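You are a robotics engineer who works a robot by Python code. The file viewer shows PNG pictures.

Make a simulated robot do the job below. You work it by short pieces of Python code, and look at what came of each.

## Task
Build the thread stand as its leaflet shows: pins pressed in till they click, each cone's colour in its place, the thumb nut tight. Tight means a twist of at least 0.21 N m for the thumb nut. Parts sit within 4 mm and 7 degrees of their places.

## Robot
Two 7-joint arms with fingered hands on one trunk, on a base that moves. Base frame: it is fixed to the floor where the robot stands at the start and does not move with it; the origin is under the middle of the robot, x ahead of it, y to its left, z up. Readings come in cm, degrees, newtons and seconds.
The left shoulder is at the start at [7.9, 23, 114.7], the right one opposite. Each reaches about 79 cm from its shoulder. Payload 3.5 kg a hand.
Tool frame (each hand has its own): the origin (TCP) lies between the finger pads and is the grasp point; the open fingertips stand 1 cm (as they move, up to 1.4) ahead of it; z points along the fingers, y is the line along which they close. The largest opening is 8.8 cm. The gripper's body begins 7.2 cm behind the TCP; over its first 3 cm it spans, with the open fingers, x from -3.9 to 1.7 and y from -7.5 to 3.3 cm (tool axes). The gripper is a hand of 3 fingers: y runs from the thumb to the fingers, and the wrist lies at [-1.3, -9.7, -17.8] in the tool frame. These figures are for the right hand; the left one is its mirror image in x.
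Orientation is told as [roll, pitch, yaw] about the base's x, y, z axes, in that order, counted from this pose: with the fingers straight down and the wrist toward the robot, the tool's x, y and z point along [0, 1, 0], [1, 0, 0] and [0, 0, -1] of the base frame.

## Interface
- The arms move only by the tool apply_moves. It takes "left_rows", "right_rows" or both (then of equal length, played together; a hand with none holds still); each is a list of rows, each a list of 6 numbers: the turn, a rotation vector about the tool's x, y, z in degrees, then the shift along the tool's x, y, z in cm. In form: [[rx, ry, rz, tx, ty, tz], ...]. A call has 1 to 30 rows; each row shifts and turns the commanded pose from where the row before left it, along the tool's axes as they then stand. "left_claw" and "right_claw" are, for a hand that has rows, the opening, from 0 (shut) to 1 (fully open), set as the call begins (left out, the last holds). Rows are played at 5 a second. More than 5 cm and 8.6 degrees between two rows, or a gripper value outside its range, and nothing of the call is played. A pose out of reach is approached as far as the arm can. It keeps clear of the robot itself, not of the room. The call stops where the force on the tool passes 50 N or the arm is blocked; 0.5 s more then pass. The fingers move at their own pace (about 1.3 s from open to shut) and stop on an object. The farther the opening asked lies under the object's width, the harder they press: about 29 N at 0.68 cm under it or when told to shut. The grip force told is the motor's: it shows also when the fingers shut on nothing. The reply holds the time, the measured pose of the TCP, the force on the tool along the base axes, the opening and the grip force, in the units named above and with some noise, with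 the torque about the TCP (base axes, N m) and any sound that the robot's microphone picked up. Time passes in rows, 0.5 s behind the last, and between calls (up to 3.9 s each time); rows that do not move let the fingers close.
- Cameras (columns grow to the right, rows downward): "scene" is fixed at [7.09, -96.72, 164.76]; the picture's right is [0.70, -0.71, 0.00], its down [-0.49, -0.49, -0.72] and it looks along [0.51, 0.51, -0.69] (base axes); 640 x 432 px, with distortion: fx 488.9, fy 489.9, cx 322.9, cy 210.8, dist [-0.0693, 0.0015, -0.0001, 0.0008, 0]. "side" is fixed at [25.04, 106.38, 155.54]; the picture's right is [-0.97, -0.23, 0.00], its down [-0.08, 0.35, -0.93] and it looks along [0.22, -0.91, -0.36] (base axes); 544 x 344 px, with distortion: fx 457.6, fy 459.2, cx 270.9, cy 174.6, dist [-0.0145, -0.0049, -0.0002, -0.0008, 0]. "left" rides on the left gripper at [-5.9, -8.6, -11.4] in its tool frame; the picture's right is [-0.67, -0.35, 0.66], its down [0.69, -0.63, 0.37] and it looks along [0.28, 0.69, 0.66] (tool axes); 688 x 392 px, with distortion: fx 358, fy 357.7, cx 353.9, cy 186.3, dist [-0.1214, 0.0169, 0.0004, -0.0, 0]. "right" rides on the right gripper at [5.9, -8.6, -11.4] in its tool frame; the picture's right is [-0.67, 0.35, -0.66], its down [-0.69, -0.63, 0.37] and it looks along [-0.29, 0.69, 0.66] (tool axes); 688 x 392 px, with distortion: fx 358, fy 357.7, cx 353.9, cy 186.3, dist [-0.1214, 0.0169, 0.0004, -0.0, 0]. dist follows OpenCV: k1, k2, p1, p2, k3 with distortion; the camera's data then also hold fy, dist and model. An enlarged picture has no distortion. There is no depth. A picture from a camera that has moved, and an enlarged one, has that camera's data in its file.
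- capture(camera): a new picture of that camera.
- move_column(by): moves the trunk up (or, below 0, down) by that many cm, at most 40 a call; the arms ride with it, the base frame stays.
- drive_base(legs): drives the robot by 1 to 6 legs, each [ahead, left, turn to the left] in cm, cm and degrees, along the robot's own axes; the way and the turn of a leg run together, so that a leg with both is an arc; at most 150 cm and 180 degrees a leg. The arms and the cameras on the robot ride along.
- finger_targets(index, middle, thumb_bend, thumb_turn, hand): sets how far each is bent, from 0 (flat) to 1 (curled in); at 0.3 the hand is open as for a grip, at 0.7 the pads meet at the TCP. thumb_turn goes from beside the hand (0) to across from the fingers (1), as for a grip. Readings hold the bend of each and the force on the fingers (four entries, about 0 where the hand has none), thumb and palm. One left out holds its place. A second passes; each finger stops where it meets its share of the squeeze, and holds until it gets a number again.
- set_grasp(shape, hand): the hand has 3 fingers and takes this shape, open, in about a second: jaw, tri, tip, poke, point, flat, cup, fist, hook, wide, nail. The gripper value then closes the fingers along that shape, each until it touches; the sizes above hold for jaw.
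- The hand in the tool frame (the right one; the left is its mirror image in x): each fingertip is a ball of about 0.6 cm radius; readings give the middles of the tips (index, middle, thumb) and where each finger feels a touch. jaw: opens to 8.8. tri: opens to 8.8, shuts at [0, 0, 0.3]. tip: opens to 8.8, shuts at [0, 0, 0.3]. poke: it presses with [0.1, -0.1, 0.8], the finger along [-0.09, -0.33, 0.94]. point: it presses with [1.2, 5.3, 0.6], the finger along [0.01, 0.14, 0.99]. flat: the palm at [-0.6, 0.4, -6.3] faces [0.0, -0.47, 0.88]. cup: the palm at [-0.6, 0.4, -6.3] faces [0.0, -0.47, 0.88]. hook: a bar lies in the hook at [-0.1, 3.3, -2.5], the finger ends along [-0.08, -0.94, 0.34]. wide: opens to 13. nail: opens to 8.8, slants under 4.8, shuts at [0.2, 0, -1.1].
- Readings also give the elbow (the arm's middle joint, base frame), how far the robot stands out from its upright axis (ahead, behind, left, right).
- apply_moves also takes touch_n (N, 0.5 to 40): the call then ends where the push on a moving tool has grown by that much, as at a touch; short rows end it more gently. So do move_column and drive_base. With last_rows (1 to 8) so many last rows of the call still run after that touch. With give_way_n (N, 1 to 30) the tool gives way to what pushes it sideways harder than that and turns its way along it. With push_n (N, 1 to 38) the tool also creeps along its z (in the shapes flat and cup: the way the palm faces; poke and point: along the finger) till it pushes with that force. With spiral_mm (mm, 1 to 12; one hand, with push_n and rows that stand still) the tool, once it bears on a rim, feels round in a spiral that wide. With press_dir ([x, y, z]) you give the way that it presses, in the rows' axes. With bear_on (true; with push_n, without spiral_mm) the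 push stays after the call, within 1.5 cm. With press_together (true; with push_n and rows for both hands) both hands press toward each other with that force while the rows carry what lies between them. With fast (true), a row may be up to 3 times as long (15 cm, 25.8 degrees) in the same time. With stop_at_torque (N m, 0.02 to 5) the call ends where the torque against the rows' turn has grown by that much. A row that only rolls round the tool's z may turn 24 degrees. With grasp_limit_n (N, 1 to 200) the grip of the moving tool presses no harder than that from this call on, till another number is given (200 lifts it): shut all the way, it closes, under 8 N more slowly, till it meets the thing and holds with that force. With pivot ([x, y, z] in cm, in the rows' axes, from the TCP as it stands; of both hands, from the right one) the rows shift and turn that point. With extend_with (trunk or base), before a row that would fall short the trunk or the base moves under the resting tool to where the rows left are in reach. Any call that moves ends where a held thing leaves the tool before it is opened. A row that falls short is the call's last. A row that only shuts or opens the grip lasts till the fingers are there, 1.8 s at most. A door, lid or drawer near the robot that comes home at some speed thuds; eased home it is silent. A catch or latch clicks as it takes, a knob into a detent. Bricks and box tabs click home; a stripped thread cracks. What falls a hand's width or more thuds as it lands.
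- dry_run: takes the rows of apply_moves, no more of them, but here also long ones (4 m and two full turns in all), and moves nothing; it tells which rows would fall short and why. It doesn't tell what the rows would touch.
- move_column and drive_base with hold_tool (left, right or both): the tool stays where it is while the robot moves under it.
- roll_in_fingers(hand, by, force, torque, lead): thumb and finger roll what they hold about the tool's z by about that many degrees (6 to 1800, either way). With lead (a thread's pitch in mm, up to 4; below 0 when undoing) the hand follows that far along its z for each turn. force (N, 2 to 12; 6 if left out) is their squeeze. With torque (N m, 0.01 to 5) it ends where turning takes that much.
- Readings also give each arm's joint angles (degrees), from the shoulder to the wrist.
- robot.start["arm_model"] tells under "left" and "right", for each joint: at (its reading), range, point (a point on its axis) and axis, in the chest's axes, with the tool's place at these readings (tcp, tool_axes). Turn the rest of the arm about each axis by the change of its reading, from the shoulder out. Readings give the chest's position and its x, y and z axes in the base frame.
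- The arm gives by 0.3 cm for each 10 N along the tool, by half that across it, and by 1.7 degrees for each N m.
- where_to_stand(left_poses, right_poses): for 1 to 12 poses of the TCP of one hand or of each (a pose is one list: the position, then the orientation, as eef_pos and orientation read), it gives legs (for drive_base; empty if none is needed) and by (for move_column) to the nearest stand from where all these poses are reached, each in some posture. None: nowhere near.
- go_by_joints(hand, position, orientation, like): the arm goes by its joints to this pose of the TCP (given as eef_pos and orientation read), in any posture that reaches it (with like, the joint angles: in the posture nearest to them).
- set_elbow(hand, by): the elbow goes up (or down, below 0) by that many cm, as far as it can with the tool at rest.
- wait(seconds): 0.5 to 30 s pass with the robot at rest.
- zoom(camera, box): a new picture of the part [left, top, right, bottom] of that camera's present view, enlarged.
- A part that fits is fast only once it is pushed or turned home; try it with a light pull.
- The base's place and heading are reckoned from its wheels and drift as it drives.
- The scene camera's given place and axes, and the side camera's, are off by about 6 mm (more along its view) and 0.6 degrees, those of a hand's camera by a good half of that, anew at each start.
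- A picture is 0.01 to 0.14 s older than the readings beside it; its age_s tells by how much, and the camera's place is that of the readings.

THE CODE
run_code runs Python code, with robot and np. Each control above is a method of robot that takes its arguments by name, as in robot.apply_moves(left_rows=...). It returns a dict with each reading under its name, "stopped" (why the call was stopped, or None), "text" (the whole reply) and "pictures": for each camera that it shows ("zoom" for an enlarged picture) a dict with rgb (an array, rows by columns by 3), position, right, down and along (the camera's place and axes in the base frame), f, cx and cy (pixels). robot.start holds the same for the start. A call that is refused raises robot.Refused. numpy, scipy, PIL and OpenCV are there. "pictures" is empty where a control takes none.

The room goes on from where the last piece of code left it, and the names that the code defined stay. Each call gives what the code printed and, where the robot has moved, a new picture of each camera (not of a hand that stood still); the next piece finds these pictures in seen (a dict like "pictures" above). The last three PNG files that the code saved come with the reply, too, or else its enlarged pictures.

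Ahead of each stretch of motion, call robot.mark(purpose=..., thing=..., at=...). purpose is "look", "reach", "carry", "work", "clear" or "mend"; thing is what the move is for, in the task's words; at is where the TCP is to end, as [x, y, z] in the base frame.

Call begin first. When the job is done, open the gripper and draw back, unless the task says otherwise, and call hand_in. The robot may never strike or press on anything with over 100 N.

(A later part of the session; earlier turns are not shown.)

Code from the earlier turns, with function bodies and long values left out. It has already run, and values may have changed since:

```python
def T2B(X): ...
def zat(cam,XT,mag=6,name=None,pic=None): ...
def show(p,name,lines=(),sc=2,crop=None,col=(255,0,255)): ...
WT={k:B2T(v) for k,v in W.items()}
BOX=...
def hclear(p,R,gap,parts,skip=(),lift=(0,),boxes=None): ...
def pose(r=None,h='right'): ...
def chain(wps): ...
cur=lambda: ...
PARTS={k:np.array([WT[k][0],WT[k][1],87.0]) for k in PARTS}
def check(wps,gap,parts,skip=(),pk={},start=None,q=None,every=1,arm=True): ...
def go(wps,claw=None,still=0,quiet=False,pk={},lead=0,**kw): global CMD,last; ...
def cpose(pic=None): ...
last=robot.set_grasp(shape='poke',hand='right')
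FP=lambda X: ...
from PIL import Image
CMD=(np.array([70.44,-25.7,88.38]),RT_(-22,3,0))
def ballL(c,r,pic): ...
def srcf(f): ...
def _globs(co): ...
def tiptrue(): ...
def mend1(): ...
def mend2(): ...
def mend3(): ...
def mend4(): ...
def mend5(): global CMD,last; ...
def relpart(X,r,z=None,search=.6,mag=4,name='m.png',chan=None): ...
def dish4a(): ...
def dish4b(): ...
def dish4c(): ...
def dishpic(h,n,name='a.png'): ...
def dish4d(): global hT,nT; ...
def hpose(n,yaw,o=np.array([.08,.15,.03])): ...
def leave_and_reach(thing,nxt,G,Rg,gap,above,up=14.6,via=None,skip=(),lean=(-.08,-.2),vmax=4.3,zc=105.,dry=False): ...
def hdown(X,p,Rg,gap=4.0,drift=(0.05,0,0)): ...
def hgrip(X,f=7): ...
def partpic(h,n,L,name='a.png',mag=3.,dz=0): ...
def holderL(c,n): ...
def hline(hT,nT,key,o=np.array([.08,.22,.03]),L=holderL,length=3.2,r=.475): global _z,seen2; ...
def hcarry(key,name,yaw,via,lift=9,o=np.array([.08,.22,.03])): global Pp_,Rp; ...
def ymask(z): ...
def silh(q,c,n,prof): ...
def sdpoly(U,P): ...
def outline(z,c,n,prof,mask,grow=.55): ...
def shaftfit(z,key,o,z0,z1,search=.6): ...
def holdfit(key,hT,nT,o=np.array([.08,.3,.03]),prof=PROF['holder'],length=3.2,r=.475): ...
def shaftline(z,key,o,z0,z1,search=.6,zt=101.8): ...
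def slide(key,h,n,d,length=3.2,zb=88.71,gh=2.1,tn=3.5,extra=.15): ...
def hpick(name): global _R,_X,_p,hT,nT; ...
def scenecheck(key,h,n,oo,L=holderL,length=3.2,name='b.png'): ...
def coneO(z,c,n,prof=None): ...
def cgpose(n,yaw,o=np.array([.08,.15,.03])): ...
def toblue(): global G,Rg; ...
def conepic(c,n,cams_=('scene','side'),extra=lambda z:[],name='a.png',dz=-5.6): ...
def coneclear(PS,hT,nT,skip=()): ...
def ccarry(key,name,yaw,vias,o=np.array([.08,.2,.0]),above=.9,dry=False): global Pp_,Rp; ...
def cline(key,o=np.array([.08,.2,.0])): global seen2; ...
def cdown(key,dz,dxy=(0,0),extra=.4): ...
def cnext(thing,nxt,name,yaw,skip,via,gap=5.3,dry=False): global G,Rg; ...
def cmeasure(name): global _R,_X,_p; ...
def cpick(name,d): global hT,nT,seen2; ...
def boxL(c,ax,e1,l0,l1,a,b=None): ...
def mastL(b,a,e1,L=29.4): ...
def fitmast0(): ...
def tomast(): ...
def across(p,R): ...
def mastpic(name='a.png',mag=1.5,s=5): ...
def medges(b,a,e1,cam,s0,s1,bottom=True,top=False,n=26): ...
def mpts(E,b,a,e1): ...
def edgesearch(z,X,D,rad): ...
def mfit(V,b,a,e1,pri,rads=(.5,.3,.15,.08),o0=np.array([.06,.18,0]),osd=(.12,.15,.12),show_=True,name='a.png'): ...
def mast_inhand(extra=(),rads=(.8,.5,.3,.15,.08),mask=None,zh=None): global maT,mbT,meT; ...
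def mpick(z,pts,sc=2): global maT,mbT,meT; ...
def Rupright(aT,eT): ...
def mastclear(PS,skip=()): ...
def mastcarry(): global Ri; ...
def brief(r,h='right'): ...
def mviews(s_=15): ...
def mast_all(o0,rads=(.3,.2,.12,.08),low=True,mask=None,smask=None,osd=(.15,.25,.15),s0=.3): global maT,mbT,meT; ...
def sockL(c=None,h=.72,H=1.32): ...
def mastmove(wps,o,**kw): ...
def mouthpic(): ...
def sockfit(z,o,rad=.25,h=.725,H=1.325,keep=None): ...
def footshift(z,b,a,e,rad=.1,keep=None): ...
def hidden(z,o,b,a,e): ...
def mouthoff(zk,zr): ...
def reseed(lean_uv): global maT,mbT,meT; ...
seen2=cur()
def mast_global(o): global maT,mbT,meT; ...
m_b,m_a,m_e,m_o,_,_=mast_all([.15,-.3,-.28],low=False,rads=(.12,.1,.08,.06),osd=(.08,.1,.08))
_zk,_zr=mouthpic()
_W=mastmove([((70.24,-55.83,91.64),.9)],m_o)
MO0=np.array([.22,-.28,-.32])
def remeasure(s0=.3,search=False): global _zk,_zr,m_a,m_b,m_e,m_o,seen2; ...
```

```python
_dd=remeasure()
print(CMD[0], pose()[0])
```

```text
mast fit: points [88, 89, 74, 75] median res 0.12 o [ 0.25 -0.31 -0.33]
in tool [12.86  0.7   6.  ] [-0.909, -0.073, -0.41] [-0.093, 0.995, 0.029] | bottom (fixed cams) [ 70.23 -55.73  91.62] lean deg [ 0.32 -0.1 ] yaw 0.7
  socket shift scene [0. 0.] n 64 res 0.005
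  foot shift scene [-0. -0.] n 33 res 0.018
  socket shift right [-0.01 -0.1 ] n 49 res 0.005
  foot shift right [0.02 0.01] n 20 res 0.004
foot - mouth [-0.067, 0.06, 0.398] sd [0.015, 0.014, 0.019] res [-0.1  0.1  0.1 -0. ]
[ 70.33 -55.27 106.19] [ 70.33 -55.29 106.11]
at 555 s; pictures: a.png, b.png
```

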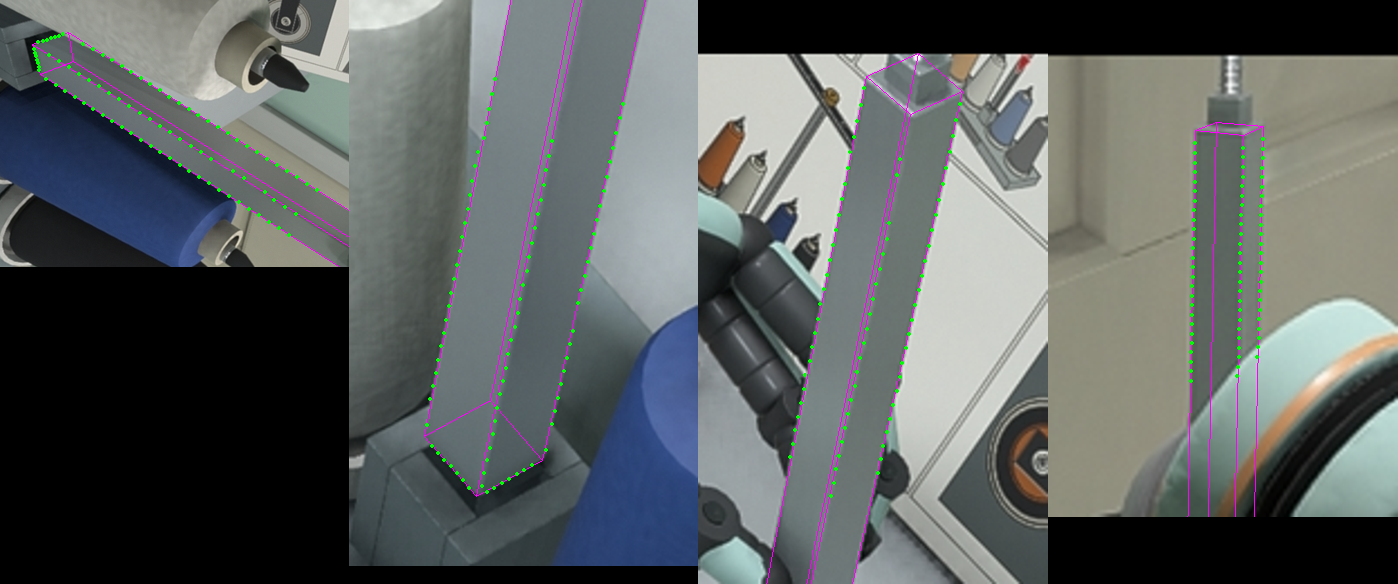

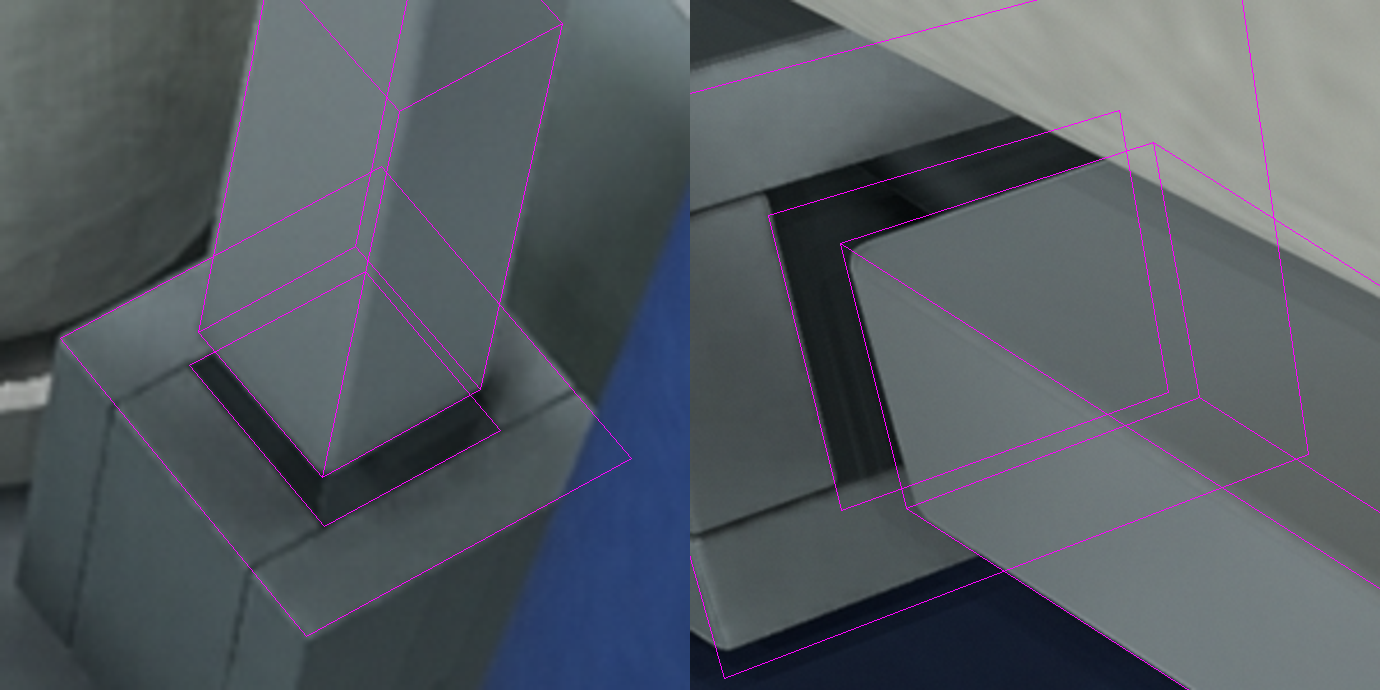

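```python
def _f():
    p,R=CMD
    robot.mark(purpose='carry',thing='mast',at=list(map(float,T2B(p+np.array([.06,-.06,-3.3])))))
    go([(p+np.array([.065,-.06,-.2]),R,.15),(p+np.array([.065,-.06,-1.1]),R,.2)],touch_n=2.)
_f()
```

```text
rows 6 miss [ 0.19  0.1  -0.15] [0.3 0.2 0.1]
t 556.5 stop None | T [ 70.58 -55.23 104.94] ori [-65.6   4.6   4.4] F [ 0.48  0.13 -1.1 ] M [0.   0.02 0.01] gap 0.62 grip 16.7
   tips [[0.37, 0.96, 0.31], [-0.79, 0.96, 0.18], [0.04, -1.11, 0.17]] ff [8.9, 7.3, 0.0, 0.0, 16.1, 0.1] touch [[0.54, 0.73, 0.31], [-0.77, 0.58, 0.12], [0.04, -0.83, 0.24]]
   q [48.4, 88.6, -54.0, 112.9, 47.5, -96.1, 51.2] meanF None
at 557 s; pictures: scene, right, side
```

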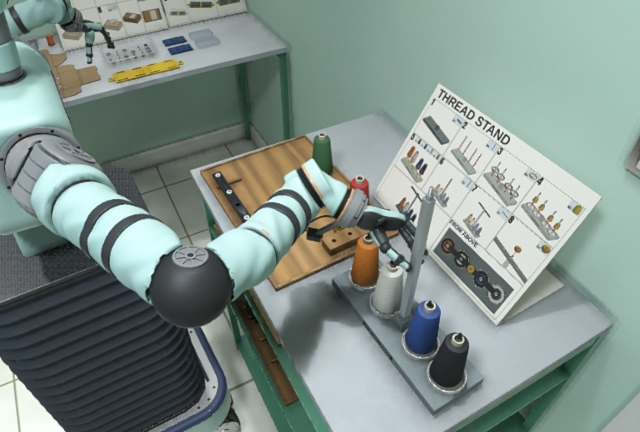

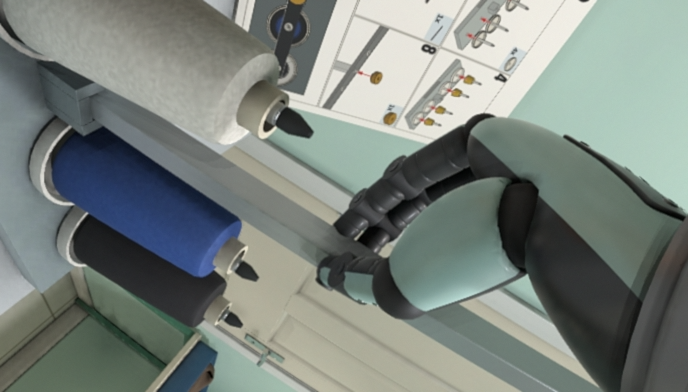

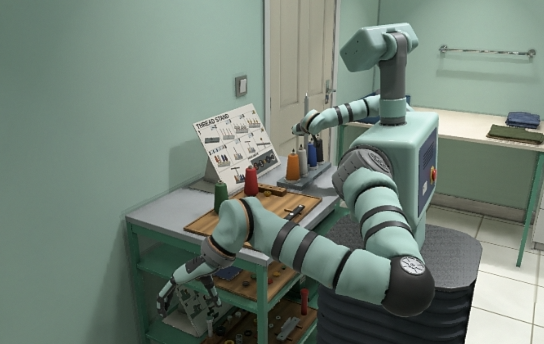

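```python
_dd=remeasure()
print(CMD[0], pose()[0], cpose(seen2['right'])[0])
```

```text
mast fit: points [81, 82, 76, 76] median res 0.18 o [ 0.19 -0.26 -0.36]
in tool [12.89  0.61  6.08] [-0.907, -0.066, -0.416] [-0.088, 0.996, 0.034] | bottom (fixed cams) [ 70.2  -55.86  90.27] lean deg [0.8  0.32] yaw 0.6
  socket shift scene [ 0.03 -0.01] n 33 res 0.01
  foot shift scene [-0.02  0.04] n 26 res 0.023
  socket shift right [-0.04 -0.1 ] n 13 res 0.001
  foot shift right [-0.05 -0.09] n 18 res 0.009
foot - mouth [-0.062, -0.04, -1.063] sd [0.014, 0.014, 0.019] res [ 1.7 -1.7 -1.1  0.4]
[ 70.44 -55.31 105.05] [ 70.58 -55.23 104.94] [ 70.53 -55.36 104.88]
at 557 s; pictures: a.png, b.png
```

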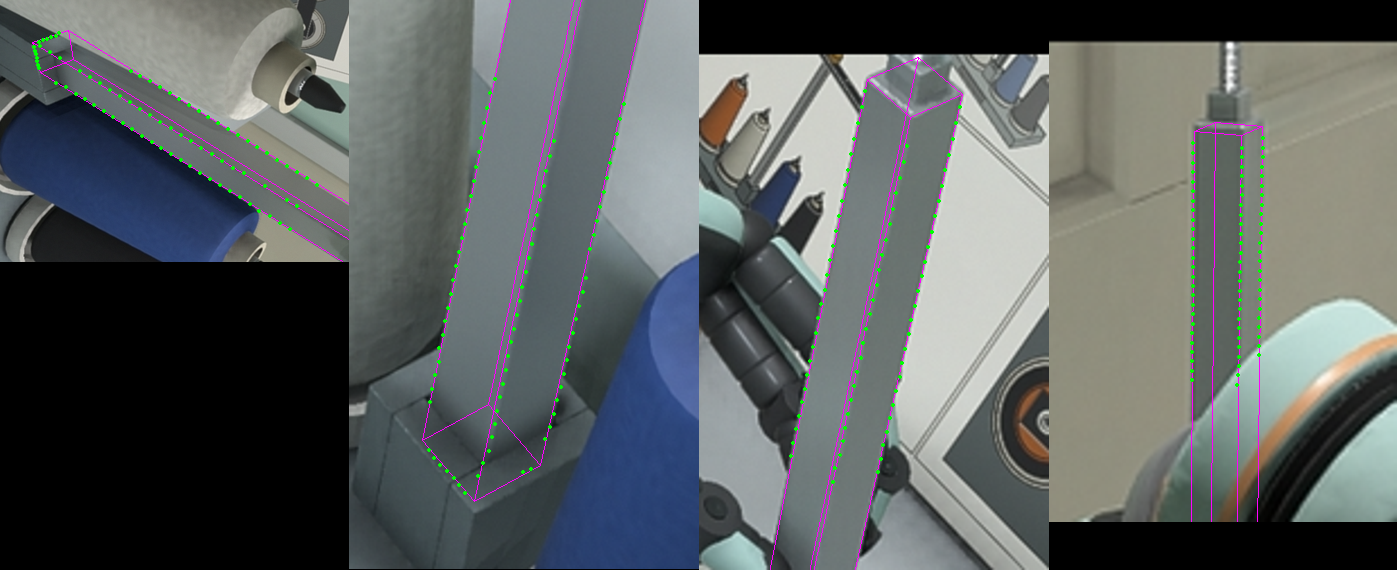

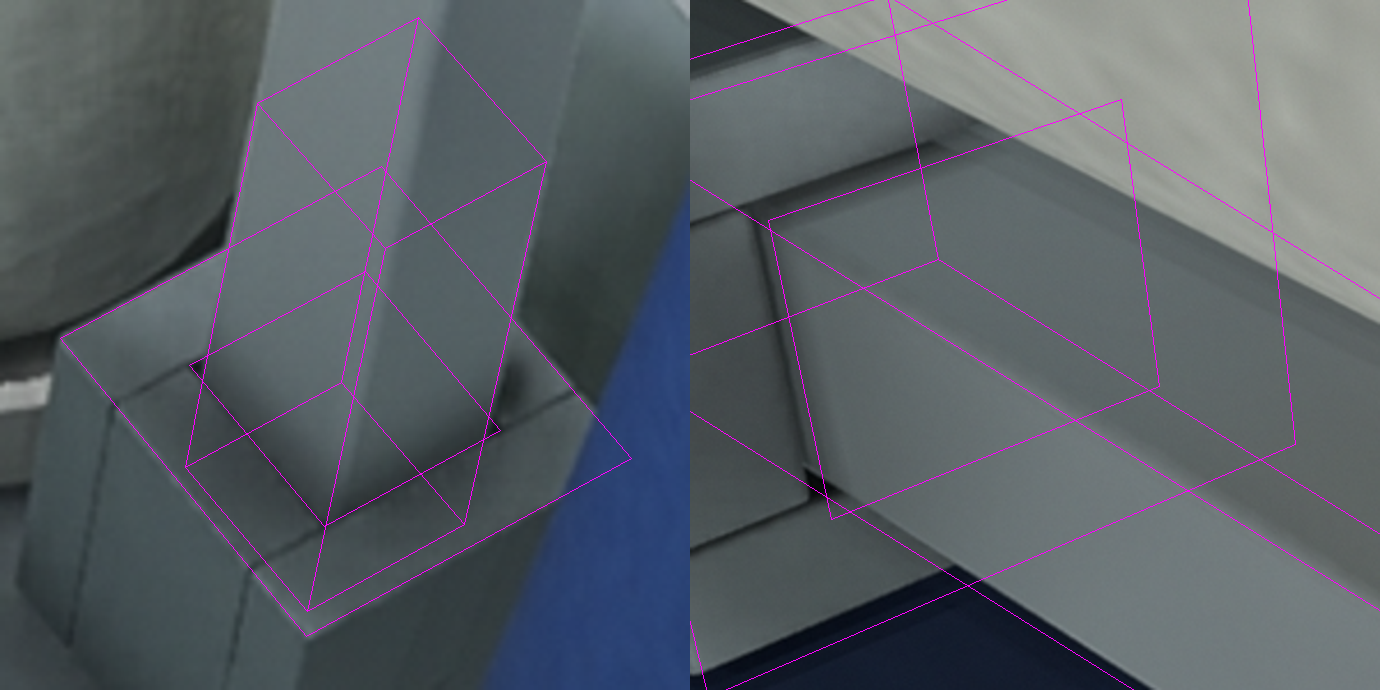

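```python
def _f():
    p,R=CMD
    go([(p+np.array([-.12,-.04,-1.]),R,.3),(p+np.array([-.12,-.04,-2.9]),R,.2)],touch_n=5.)
_f()
```

```text
rows 13 miss [0.04 0.06 0.09] [0.2 0.  0.1]
t 559.6 stop None | T [ 70.36 -55.29 102.24] ori [-65.6   4.5   4.4] F [-0.14 -0.24 -1.6 ] M [ 0.01 -0.02  0.  ] gap 0.62 grip 15.5
   tips [[0.37, 0.96, 0.31], [-0.79, 0.96, 0.18], [0.04, -1.11, 0.17]] ff [9.0, 7.0, 0.0, 0.0, 16.1, 0.0] touch [[0.47, 0.73, 0.32], [-0.84, 0.63, 0.23], [0.08, -0.8, 0.12]]
   q [46.0, 86.5, -55.2, 111.6, 43.6, -95.2, 53.3] meanF None
at 560 s; pictures: scene, right, side
```

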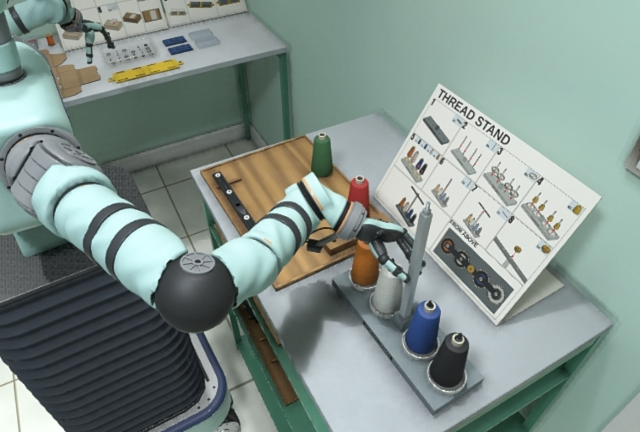

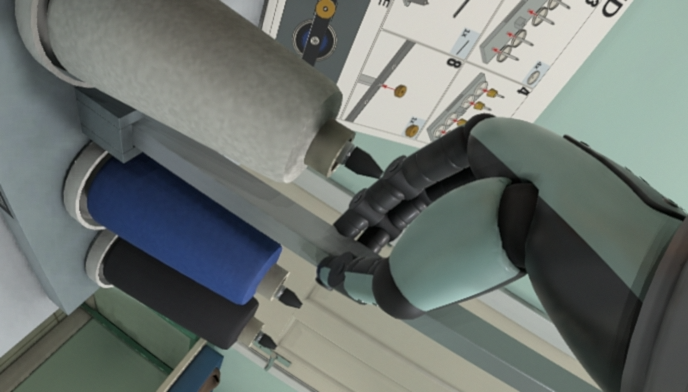

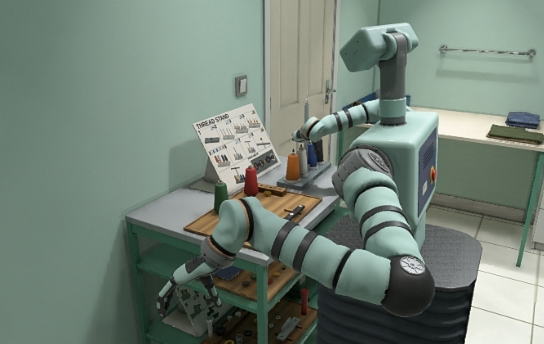

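```python
for f in ['hclear','check','mastclear']:
    srcf(f)
print(PARTS.keys()); print(BOX)
print({k:v for k,v in WT.items()})
```

```text
Traceback (most recent call last):
  File "code277", line 3, in <module>
    srcf(f)
    ~~~~^^^
  File "code191", line 8, in srcf
    co=f.__code__; L=linecache.getlines(co.co_filename); i=co.co_firstlineno-1; out=[L[i]]
       ^^^^^^^^^^
AttributeError: 'str' object has no attribute '__code__'. Did you mean: '__mod__'?
at 560 s; pictures: none, as the robot has not moved
```

```python
for _f in [hclear,check,mastclear,chain,zat,show,boxL]:
    srcf(_f)
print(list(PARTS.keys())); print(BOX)
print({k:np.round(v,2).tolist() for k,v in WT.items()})
```

```text
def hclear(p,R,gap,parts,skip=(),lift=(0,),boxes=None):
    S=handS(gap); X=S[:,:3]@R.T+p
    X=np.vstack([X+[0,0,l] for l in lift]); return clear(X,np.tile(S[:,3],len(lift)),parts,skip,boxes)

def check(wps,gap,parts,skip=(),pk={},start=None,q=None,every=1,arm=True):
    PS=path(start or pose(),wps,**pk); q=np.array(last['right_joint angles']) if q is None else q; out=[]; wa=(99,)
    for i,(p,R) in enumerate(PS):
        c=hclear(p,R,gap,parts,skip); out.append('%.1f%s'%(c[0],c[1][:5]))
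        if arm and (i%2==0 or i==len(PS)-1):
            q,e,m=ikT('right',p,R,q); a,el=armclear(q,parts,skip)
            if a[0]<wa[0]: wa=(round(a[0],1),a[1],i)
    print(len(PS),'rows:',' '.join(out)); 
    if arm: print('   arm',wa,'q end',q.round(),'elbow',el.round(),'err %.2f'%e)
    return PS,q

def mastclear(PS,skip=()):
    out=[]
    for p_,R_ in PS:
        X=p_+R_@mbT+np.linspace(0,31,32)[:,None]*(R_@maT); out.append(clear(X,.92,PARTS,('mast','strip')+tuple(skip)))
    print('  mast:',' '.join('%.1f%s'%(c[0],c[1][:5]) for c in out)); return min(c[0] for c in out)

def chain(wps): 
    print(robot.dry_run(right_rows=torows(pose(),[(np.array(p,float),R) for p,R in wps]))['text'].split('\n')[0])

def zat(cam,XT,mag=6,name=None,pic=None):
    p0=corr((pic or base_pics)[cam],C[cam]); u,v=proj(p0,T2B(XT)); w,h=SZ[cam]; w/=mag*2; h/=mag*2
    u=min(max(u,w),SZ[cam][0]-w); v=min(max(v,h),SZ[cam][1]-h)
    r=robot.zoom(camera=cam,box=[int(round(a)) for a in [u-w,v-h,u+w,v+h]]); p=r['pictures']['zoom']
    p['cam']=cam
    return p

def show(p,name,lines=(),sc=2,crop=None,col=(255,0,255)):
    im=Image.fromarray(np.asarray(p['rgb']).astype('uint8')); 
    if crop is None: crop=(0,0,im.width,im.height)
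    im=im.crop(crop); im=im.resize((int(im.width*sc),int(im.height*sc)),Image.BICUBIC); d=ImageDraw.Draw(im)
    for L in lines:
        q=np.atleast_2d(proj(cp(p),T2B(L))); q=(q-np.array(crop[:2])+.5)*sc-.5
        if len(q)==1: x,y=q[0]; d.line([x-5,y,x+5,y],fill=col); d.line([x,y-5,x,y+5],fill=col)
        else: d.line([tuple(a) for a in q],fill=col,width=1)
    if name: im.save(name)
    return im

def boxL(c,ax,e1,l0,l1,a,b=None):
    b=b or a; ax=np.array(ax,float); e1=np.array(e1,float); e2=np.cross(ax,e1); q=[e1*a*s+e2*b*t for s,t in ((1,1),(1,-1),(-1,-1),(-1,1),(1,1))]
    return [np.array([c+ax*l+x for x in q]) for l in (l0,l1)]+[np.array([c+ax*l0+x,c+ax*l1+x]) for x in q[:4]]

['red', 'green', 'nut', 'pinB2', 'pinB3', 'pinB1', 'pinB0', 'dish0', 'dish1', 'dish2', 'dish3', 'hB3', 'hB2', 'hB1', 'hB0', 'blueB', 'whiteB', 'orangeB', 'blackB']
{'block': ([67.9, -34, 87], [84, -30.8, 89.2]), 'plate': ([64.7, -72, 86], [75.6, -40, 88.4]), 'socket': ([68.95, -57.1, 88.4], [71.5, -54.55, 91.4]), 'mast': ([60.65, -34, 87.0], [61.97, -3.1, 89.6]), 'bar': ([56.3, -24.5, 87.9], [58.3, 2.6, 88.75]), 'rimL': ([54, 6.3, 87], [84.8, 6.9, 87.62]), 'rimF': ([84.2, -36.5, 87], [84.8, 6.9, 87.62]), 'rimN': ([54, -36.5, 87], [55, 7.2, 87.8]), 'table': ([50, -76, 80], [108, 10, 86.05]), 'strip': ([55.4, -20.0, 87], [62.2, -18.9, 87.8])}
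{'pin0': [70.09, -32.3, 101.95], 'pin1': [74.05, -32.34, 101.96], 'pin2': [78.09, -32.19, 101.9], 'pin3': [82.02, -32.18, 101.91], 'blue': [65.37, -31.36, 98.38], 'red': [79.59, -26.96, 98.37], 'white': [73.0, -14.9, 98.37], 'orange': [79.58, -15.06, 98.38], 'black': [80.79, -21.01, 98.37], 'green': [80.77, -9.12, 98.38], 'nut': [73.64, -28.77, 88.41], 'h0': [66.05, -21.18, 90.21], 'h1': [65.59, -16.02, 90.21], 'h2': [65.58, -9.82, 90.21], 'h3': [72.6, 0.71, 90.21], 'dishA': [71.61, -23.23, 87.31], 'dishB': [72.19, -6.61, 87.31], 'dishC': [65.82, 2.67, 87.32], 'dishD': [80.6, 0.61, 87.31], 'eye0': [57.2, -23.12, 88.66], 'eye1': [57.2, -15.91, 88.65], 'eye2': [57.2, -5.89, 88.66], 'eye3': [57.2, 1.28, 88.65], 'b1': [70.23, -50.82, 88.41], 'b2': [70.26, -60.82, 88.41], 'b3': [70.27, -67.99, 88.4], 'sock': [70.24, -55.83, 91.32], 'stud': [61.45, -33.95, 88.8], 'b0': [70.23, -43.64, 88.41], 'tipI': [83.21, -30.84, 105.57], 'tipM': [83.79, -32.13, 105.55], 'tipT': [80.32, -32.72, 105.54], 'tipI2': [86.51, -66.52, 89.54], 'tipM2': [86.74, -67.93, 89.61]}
at 560 s; pictures: none, as the robot has not moved
```

```python
BOX.pop('mast',None)
def _f():
    global seen2
    seen2=cur(); p,R=cpose(seen2['right']); p=p+MO0
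    for dz in (0,-.5,-1,-1.5,-2): print(dz,hclear(p+[0,0,dz],R,.9,PARTS))
    z=zat('scene',np.array([70.2,-52,102.]),5); show(z,'a.png',sc=1.6)
    z=zat('side',np.array([70.2,-52,103.]),6); show(z,'b.png',sc=1.8)
_f()
```

```text
0 (np.float64(1.534671922386274), 'pinB1')
-0.5 (np.float64(1.20970697941549), 'pinB1')
-1 (np.float64(0.9138110882437085), 'pinB1')
-1.5 (np.float64(0.7126208746632952), 'pinB1')
-2 (np.float64(0.5671570165170501), 'pinB1')
at 560 s; pictures: a.png, b.png
```

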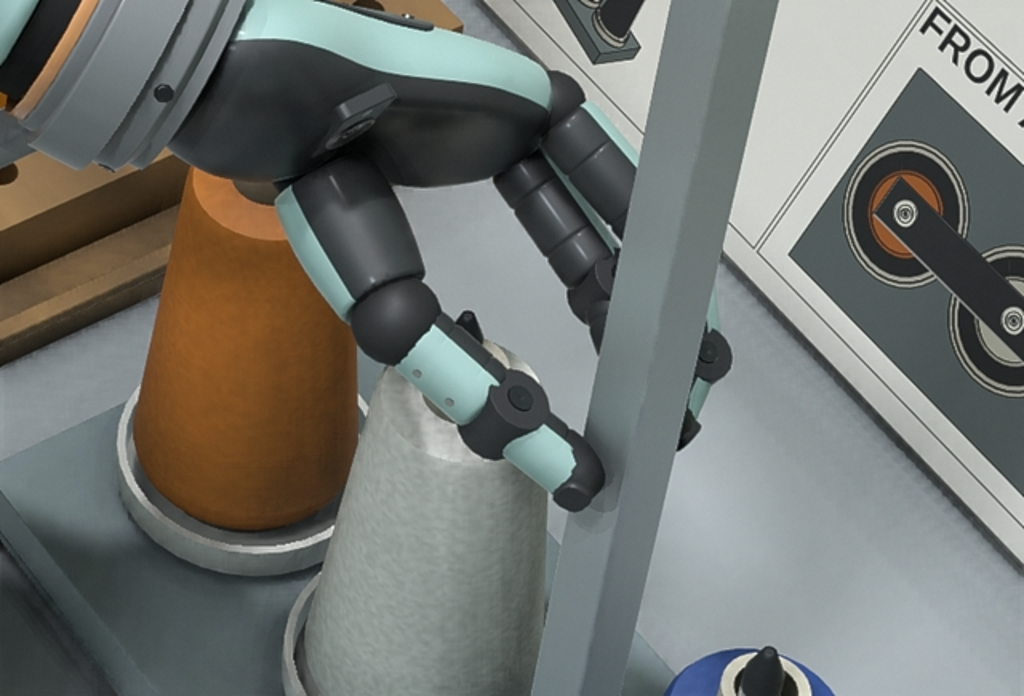

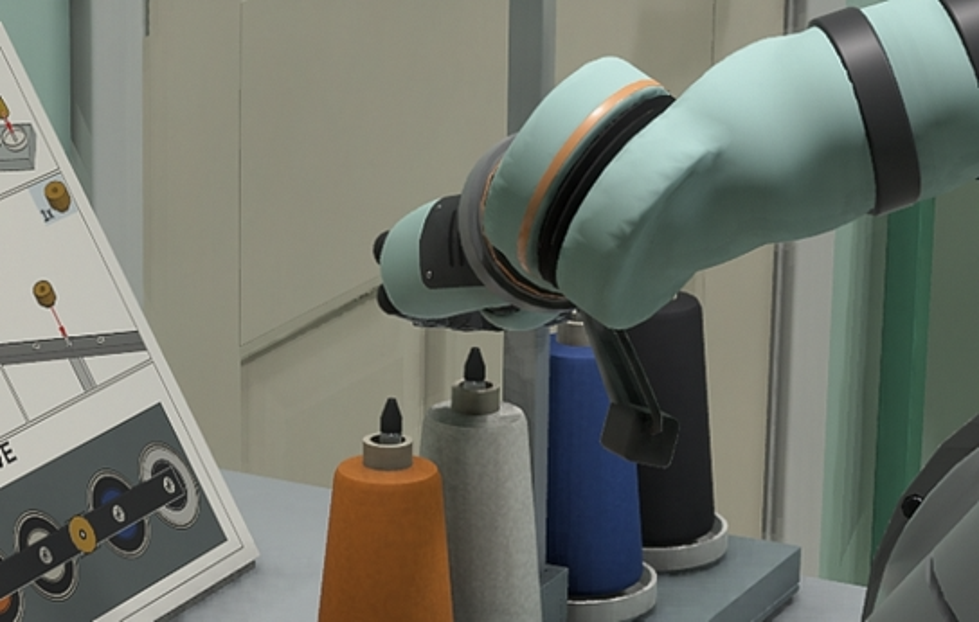

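```python
def _f():
    p,R=CMD
    go([(p+np.array([0,0,-1.7]),R,.2)],touch_n=4.)
_f()
```

```text
rows 9 miss [ 0.13 -0.02  0.77] [0.2 0.  0. ]
t 561.6 stop stopped in row 7 (right hand): the force on the tool changed by as much as was asked; the commanded pose now lies on the row's line, as far along as the tool got | T [ 70.46 -55.36 101.24] ori [-65.6   4.5   4.4] F [ 0.58  0.15 -0.3 ] M [ 0.02 -0.03  0.02] gap 0.63 grip 16.9
   tips [[0.37, 0.96, 0.31], [-0.79, 0.96, 0.18], [0.04, -1.11, 0.17]] ff [9.4, 7.2, 0.0, 0.0, 16.4, 0.1] touch [[0.53, 0.7, 0.28], [-0.76, 0.57, 0.25], [0.09, -0.8, 0.24]]
   q [46.7, 86.5, -57.4, 111.4, 42.6, -94.6, 54.6] meanF None
at 562 s; pictures: scene, right, side
```

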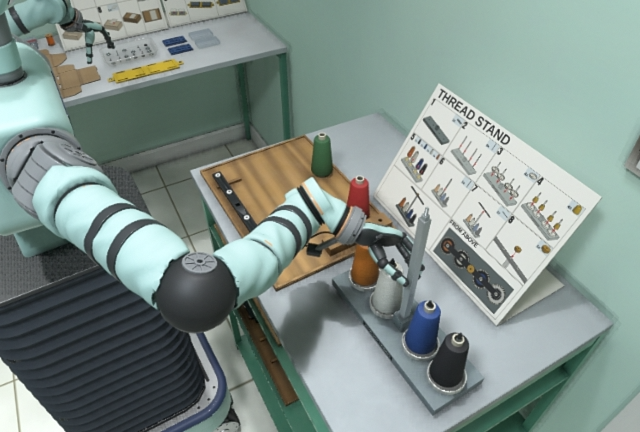

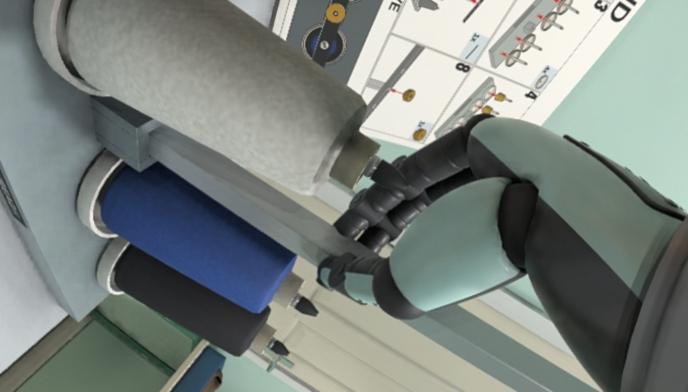

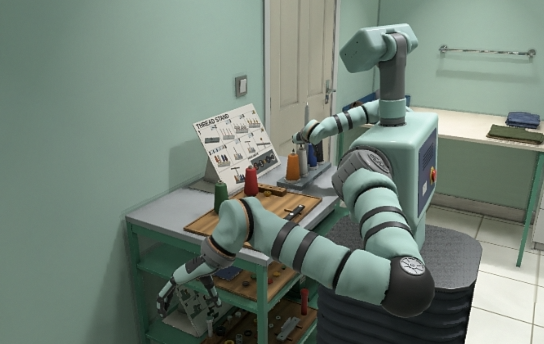

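```python
def _f():
    global seen2
    seen2=cur()
    r=robot.zoom(camera='scene',box=[420,150,560,260]); im=Image.fromarray(r['pictures']['zoom']['rgb']); im.resize((int(im.width*2),int(im.height*2)),Image.BICUBIC).save('a.png')
    r=robot.zoom(camera='side',box=[196,100,286,196]); im=Image.fromarray(r['pictures']['zoom']['rgb']); im.resize((int(im.width*2.5),int(im.height*2.5)),Image.BICUBIC).save('b.png')
    r=robot.zoom(camera='right',box=[260,0,620,150]); im=Image.fromarray(r['pictures']['zoom']['rgb']); im.rotate(180).resize((int(im.width*2),int(im.height*2)),Image.BICUBIC).save('c.png')
_f()
```

```text
at 562 s; pictures: a.png, b.png, c.png
```

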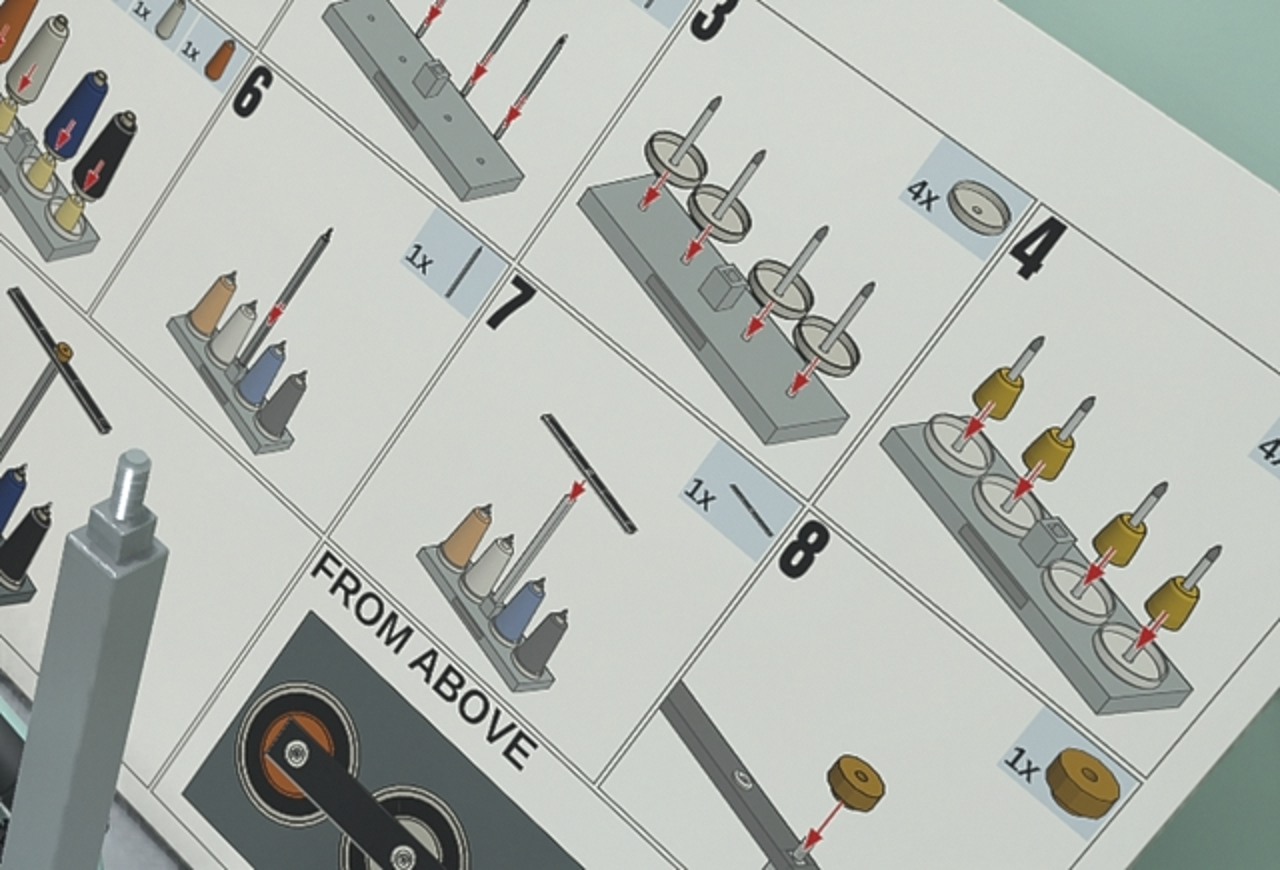

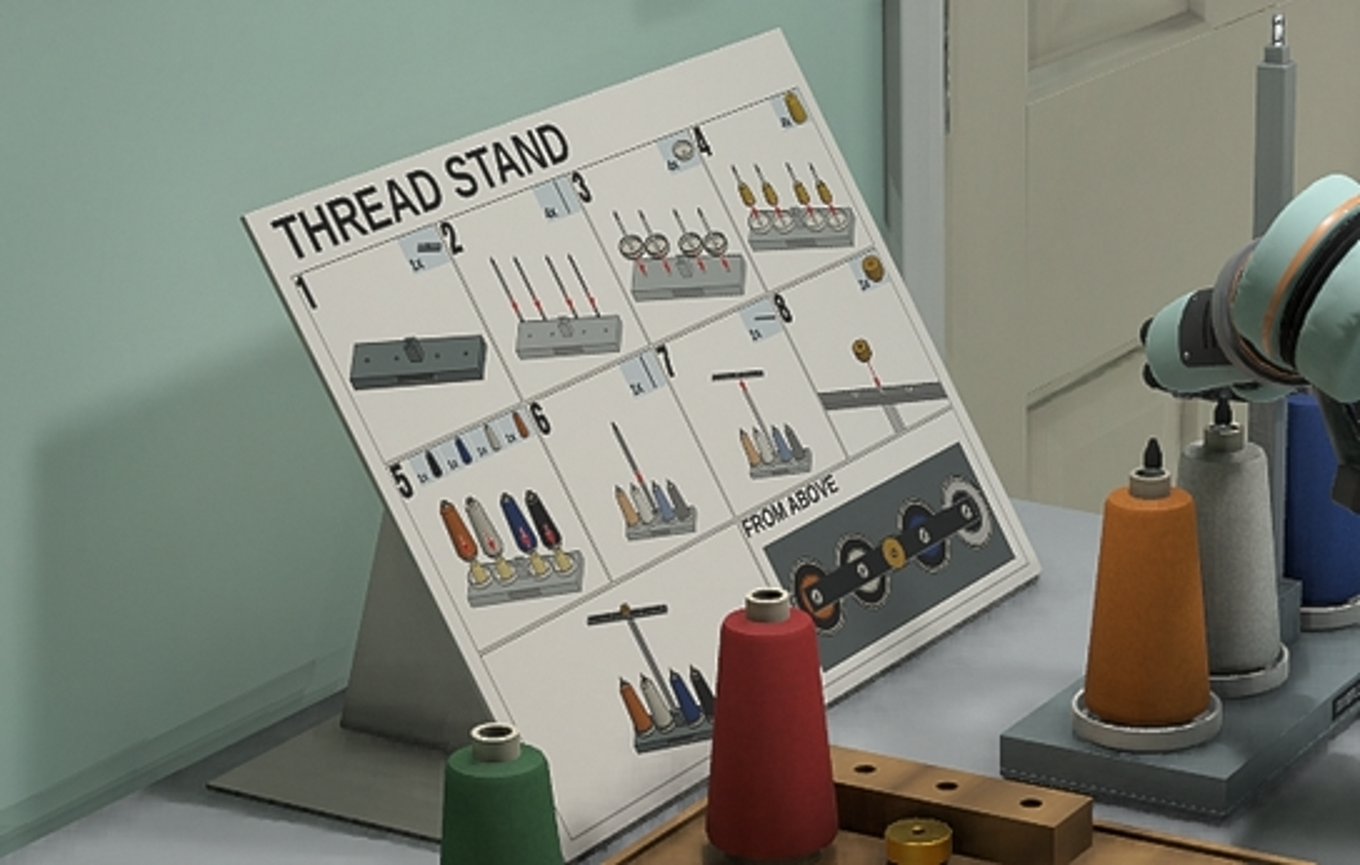

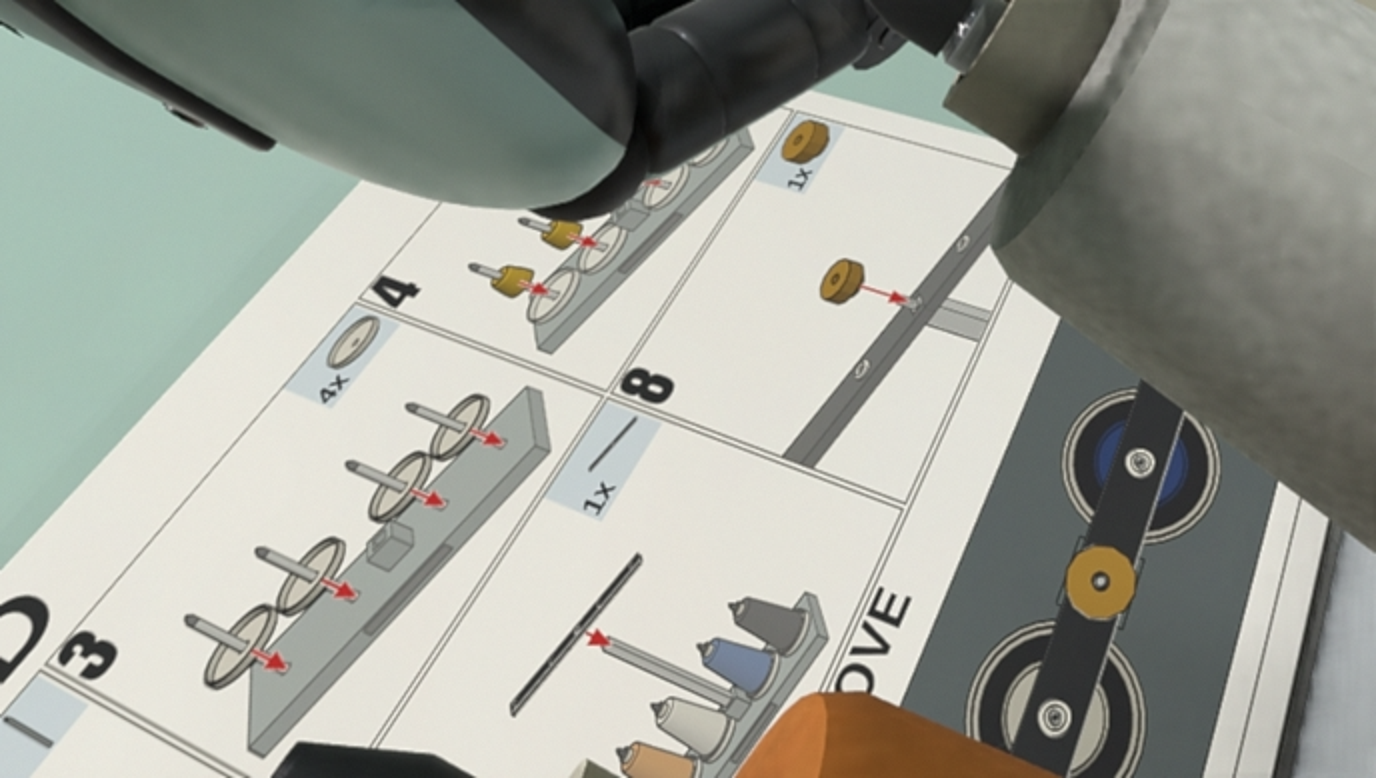

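```python
def _f():
    global last,CMD
    p,R=pose()
    robot.mark(purpose='work',thing='mast',at=list(map(float,T2B(p-[0,0,.2]))))
    last=robot.apply_moves(right_rows=[[0.]*6]*5,push_n=9.,press_dir=[float(x) for x in R.T@np.array([0,0,-1.])])
    brief(last); print(last['text']); CMD=pose()
_f()
```

```text
t 562.7 stop None | T [ 70.43 -55.28 101.14] ori [-65.9   4.2   4.3] F [ 0.56 -0.16  6.9 ] M [-0.02 -0.07 -0.03] gap 0.69 grip 17.0
   tips [[0.4, 1.02, 0.31], [-0.79, 0.96, 0.18], [0.07, -1.06, 0.22]] ff [9.6, 7.6, 0.1, 0.0, 16.9, 0.0] touch [[0.43, 0.71, 0.35], [-0.76, 0.64, 0.17], [0.04, -0.81, 0.19]]
   q [46.5, 86.0, -57.5, 111.1, 41.8, -94.8, 54.9] meanF [ 0.51 -0.1   4.83]
clock: 562.7
left_eef_pos: [56.01, 41.0, 102.06]
left_orientation: [-0.6, -0.3, 24.8]
left_force: [-0.7, 0.3, -0.2]
left_mean force: [-0.29, 0.05, 0.05]
left_moment: [-0.04, 0.0, 0.0]
left_finger_gap: 8.78
left_finger_force: 0.2
left_shape: jaw
left_bend: [0.3, 0.3, 0.3, 0.97]
left_finger forces: [0.1, 0.0, 0.1, 0.0, 0.0, 0.0]
left_fingertips: [[-0.5, 4.94, 0.24], [0.88, 4.99, 0.29], [-0.01, -4.86, 0.12]]
left_joint angles: [-49.3, 59.3, 59.2, 129.4, 85.9, -87.6, 67.4]
left_elbow: [18.8, 42.82, 113.7]
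right_eef_pos: [53.79, -71.58, 101.14]
right_orientation: [-65.9, 4.2, -10.6]
right_force: [0.5, -0.3, 6.9]
right_mean force: [0.47, -0.23, 4.83]
right_moment: [-0.04, -0.06, -0.03]
right_finger_gap: 0.69
right_finger_force: 17.0
right_shape: fingers
right_bend: [0.67, 0.68, 0.65, 1.0]
right_finger forces: [9.6, 7.6, 0.1, 0.0, 16.9, 0.0]
right_fingertips: [[0.4, 1.02, 0.31], [-0.79, 0.96, 0.18], [0.07, -1.06, 0.22]]
right_touch: [[0.43, 0.71, 0.35], [-0.76, 0.64, 0.17], [0.04, -0.81, 0.19]]
right_joint angles: [46.5, 86.0, -57.5, 111.1, 41.8, -94.8, 54.9]
right_elbow: [21.44, -62.39, 119.41]
right joints allow a turn about the tool's z of: [140.0, -280.0]
trunk travel left (down, up): [-27.1, 18.3]
robot x, y, heading: [19.2, -7.67, -14.3]
stands out: [53.6, 26.0, 62.0, 58.9]
chest position: [18.91, -7.86, 119.59]
chest axes: [[0.9646, -0.2478, -0.0902], [0.2487, 0.9686, -0.001], [0.0877, -0.0214, 0.9959]]
at 563 s; pictures: scene, side
```

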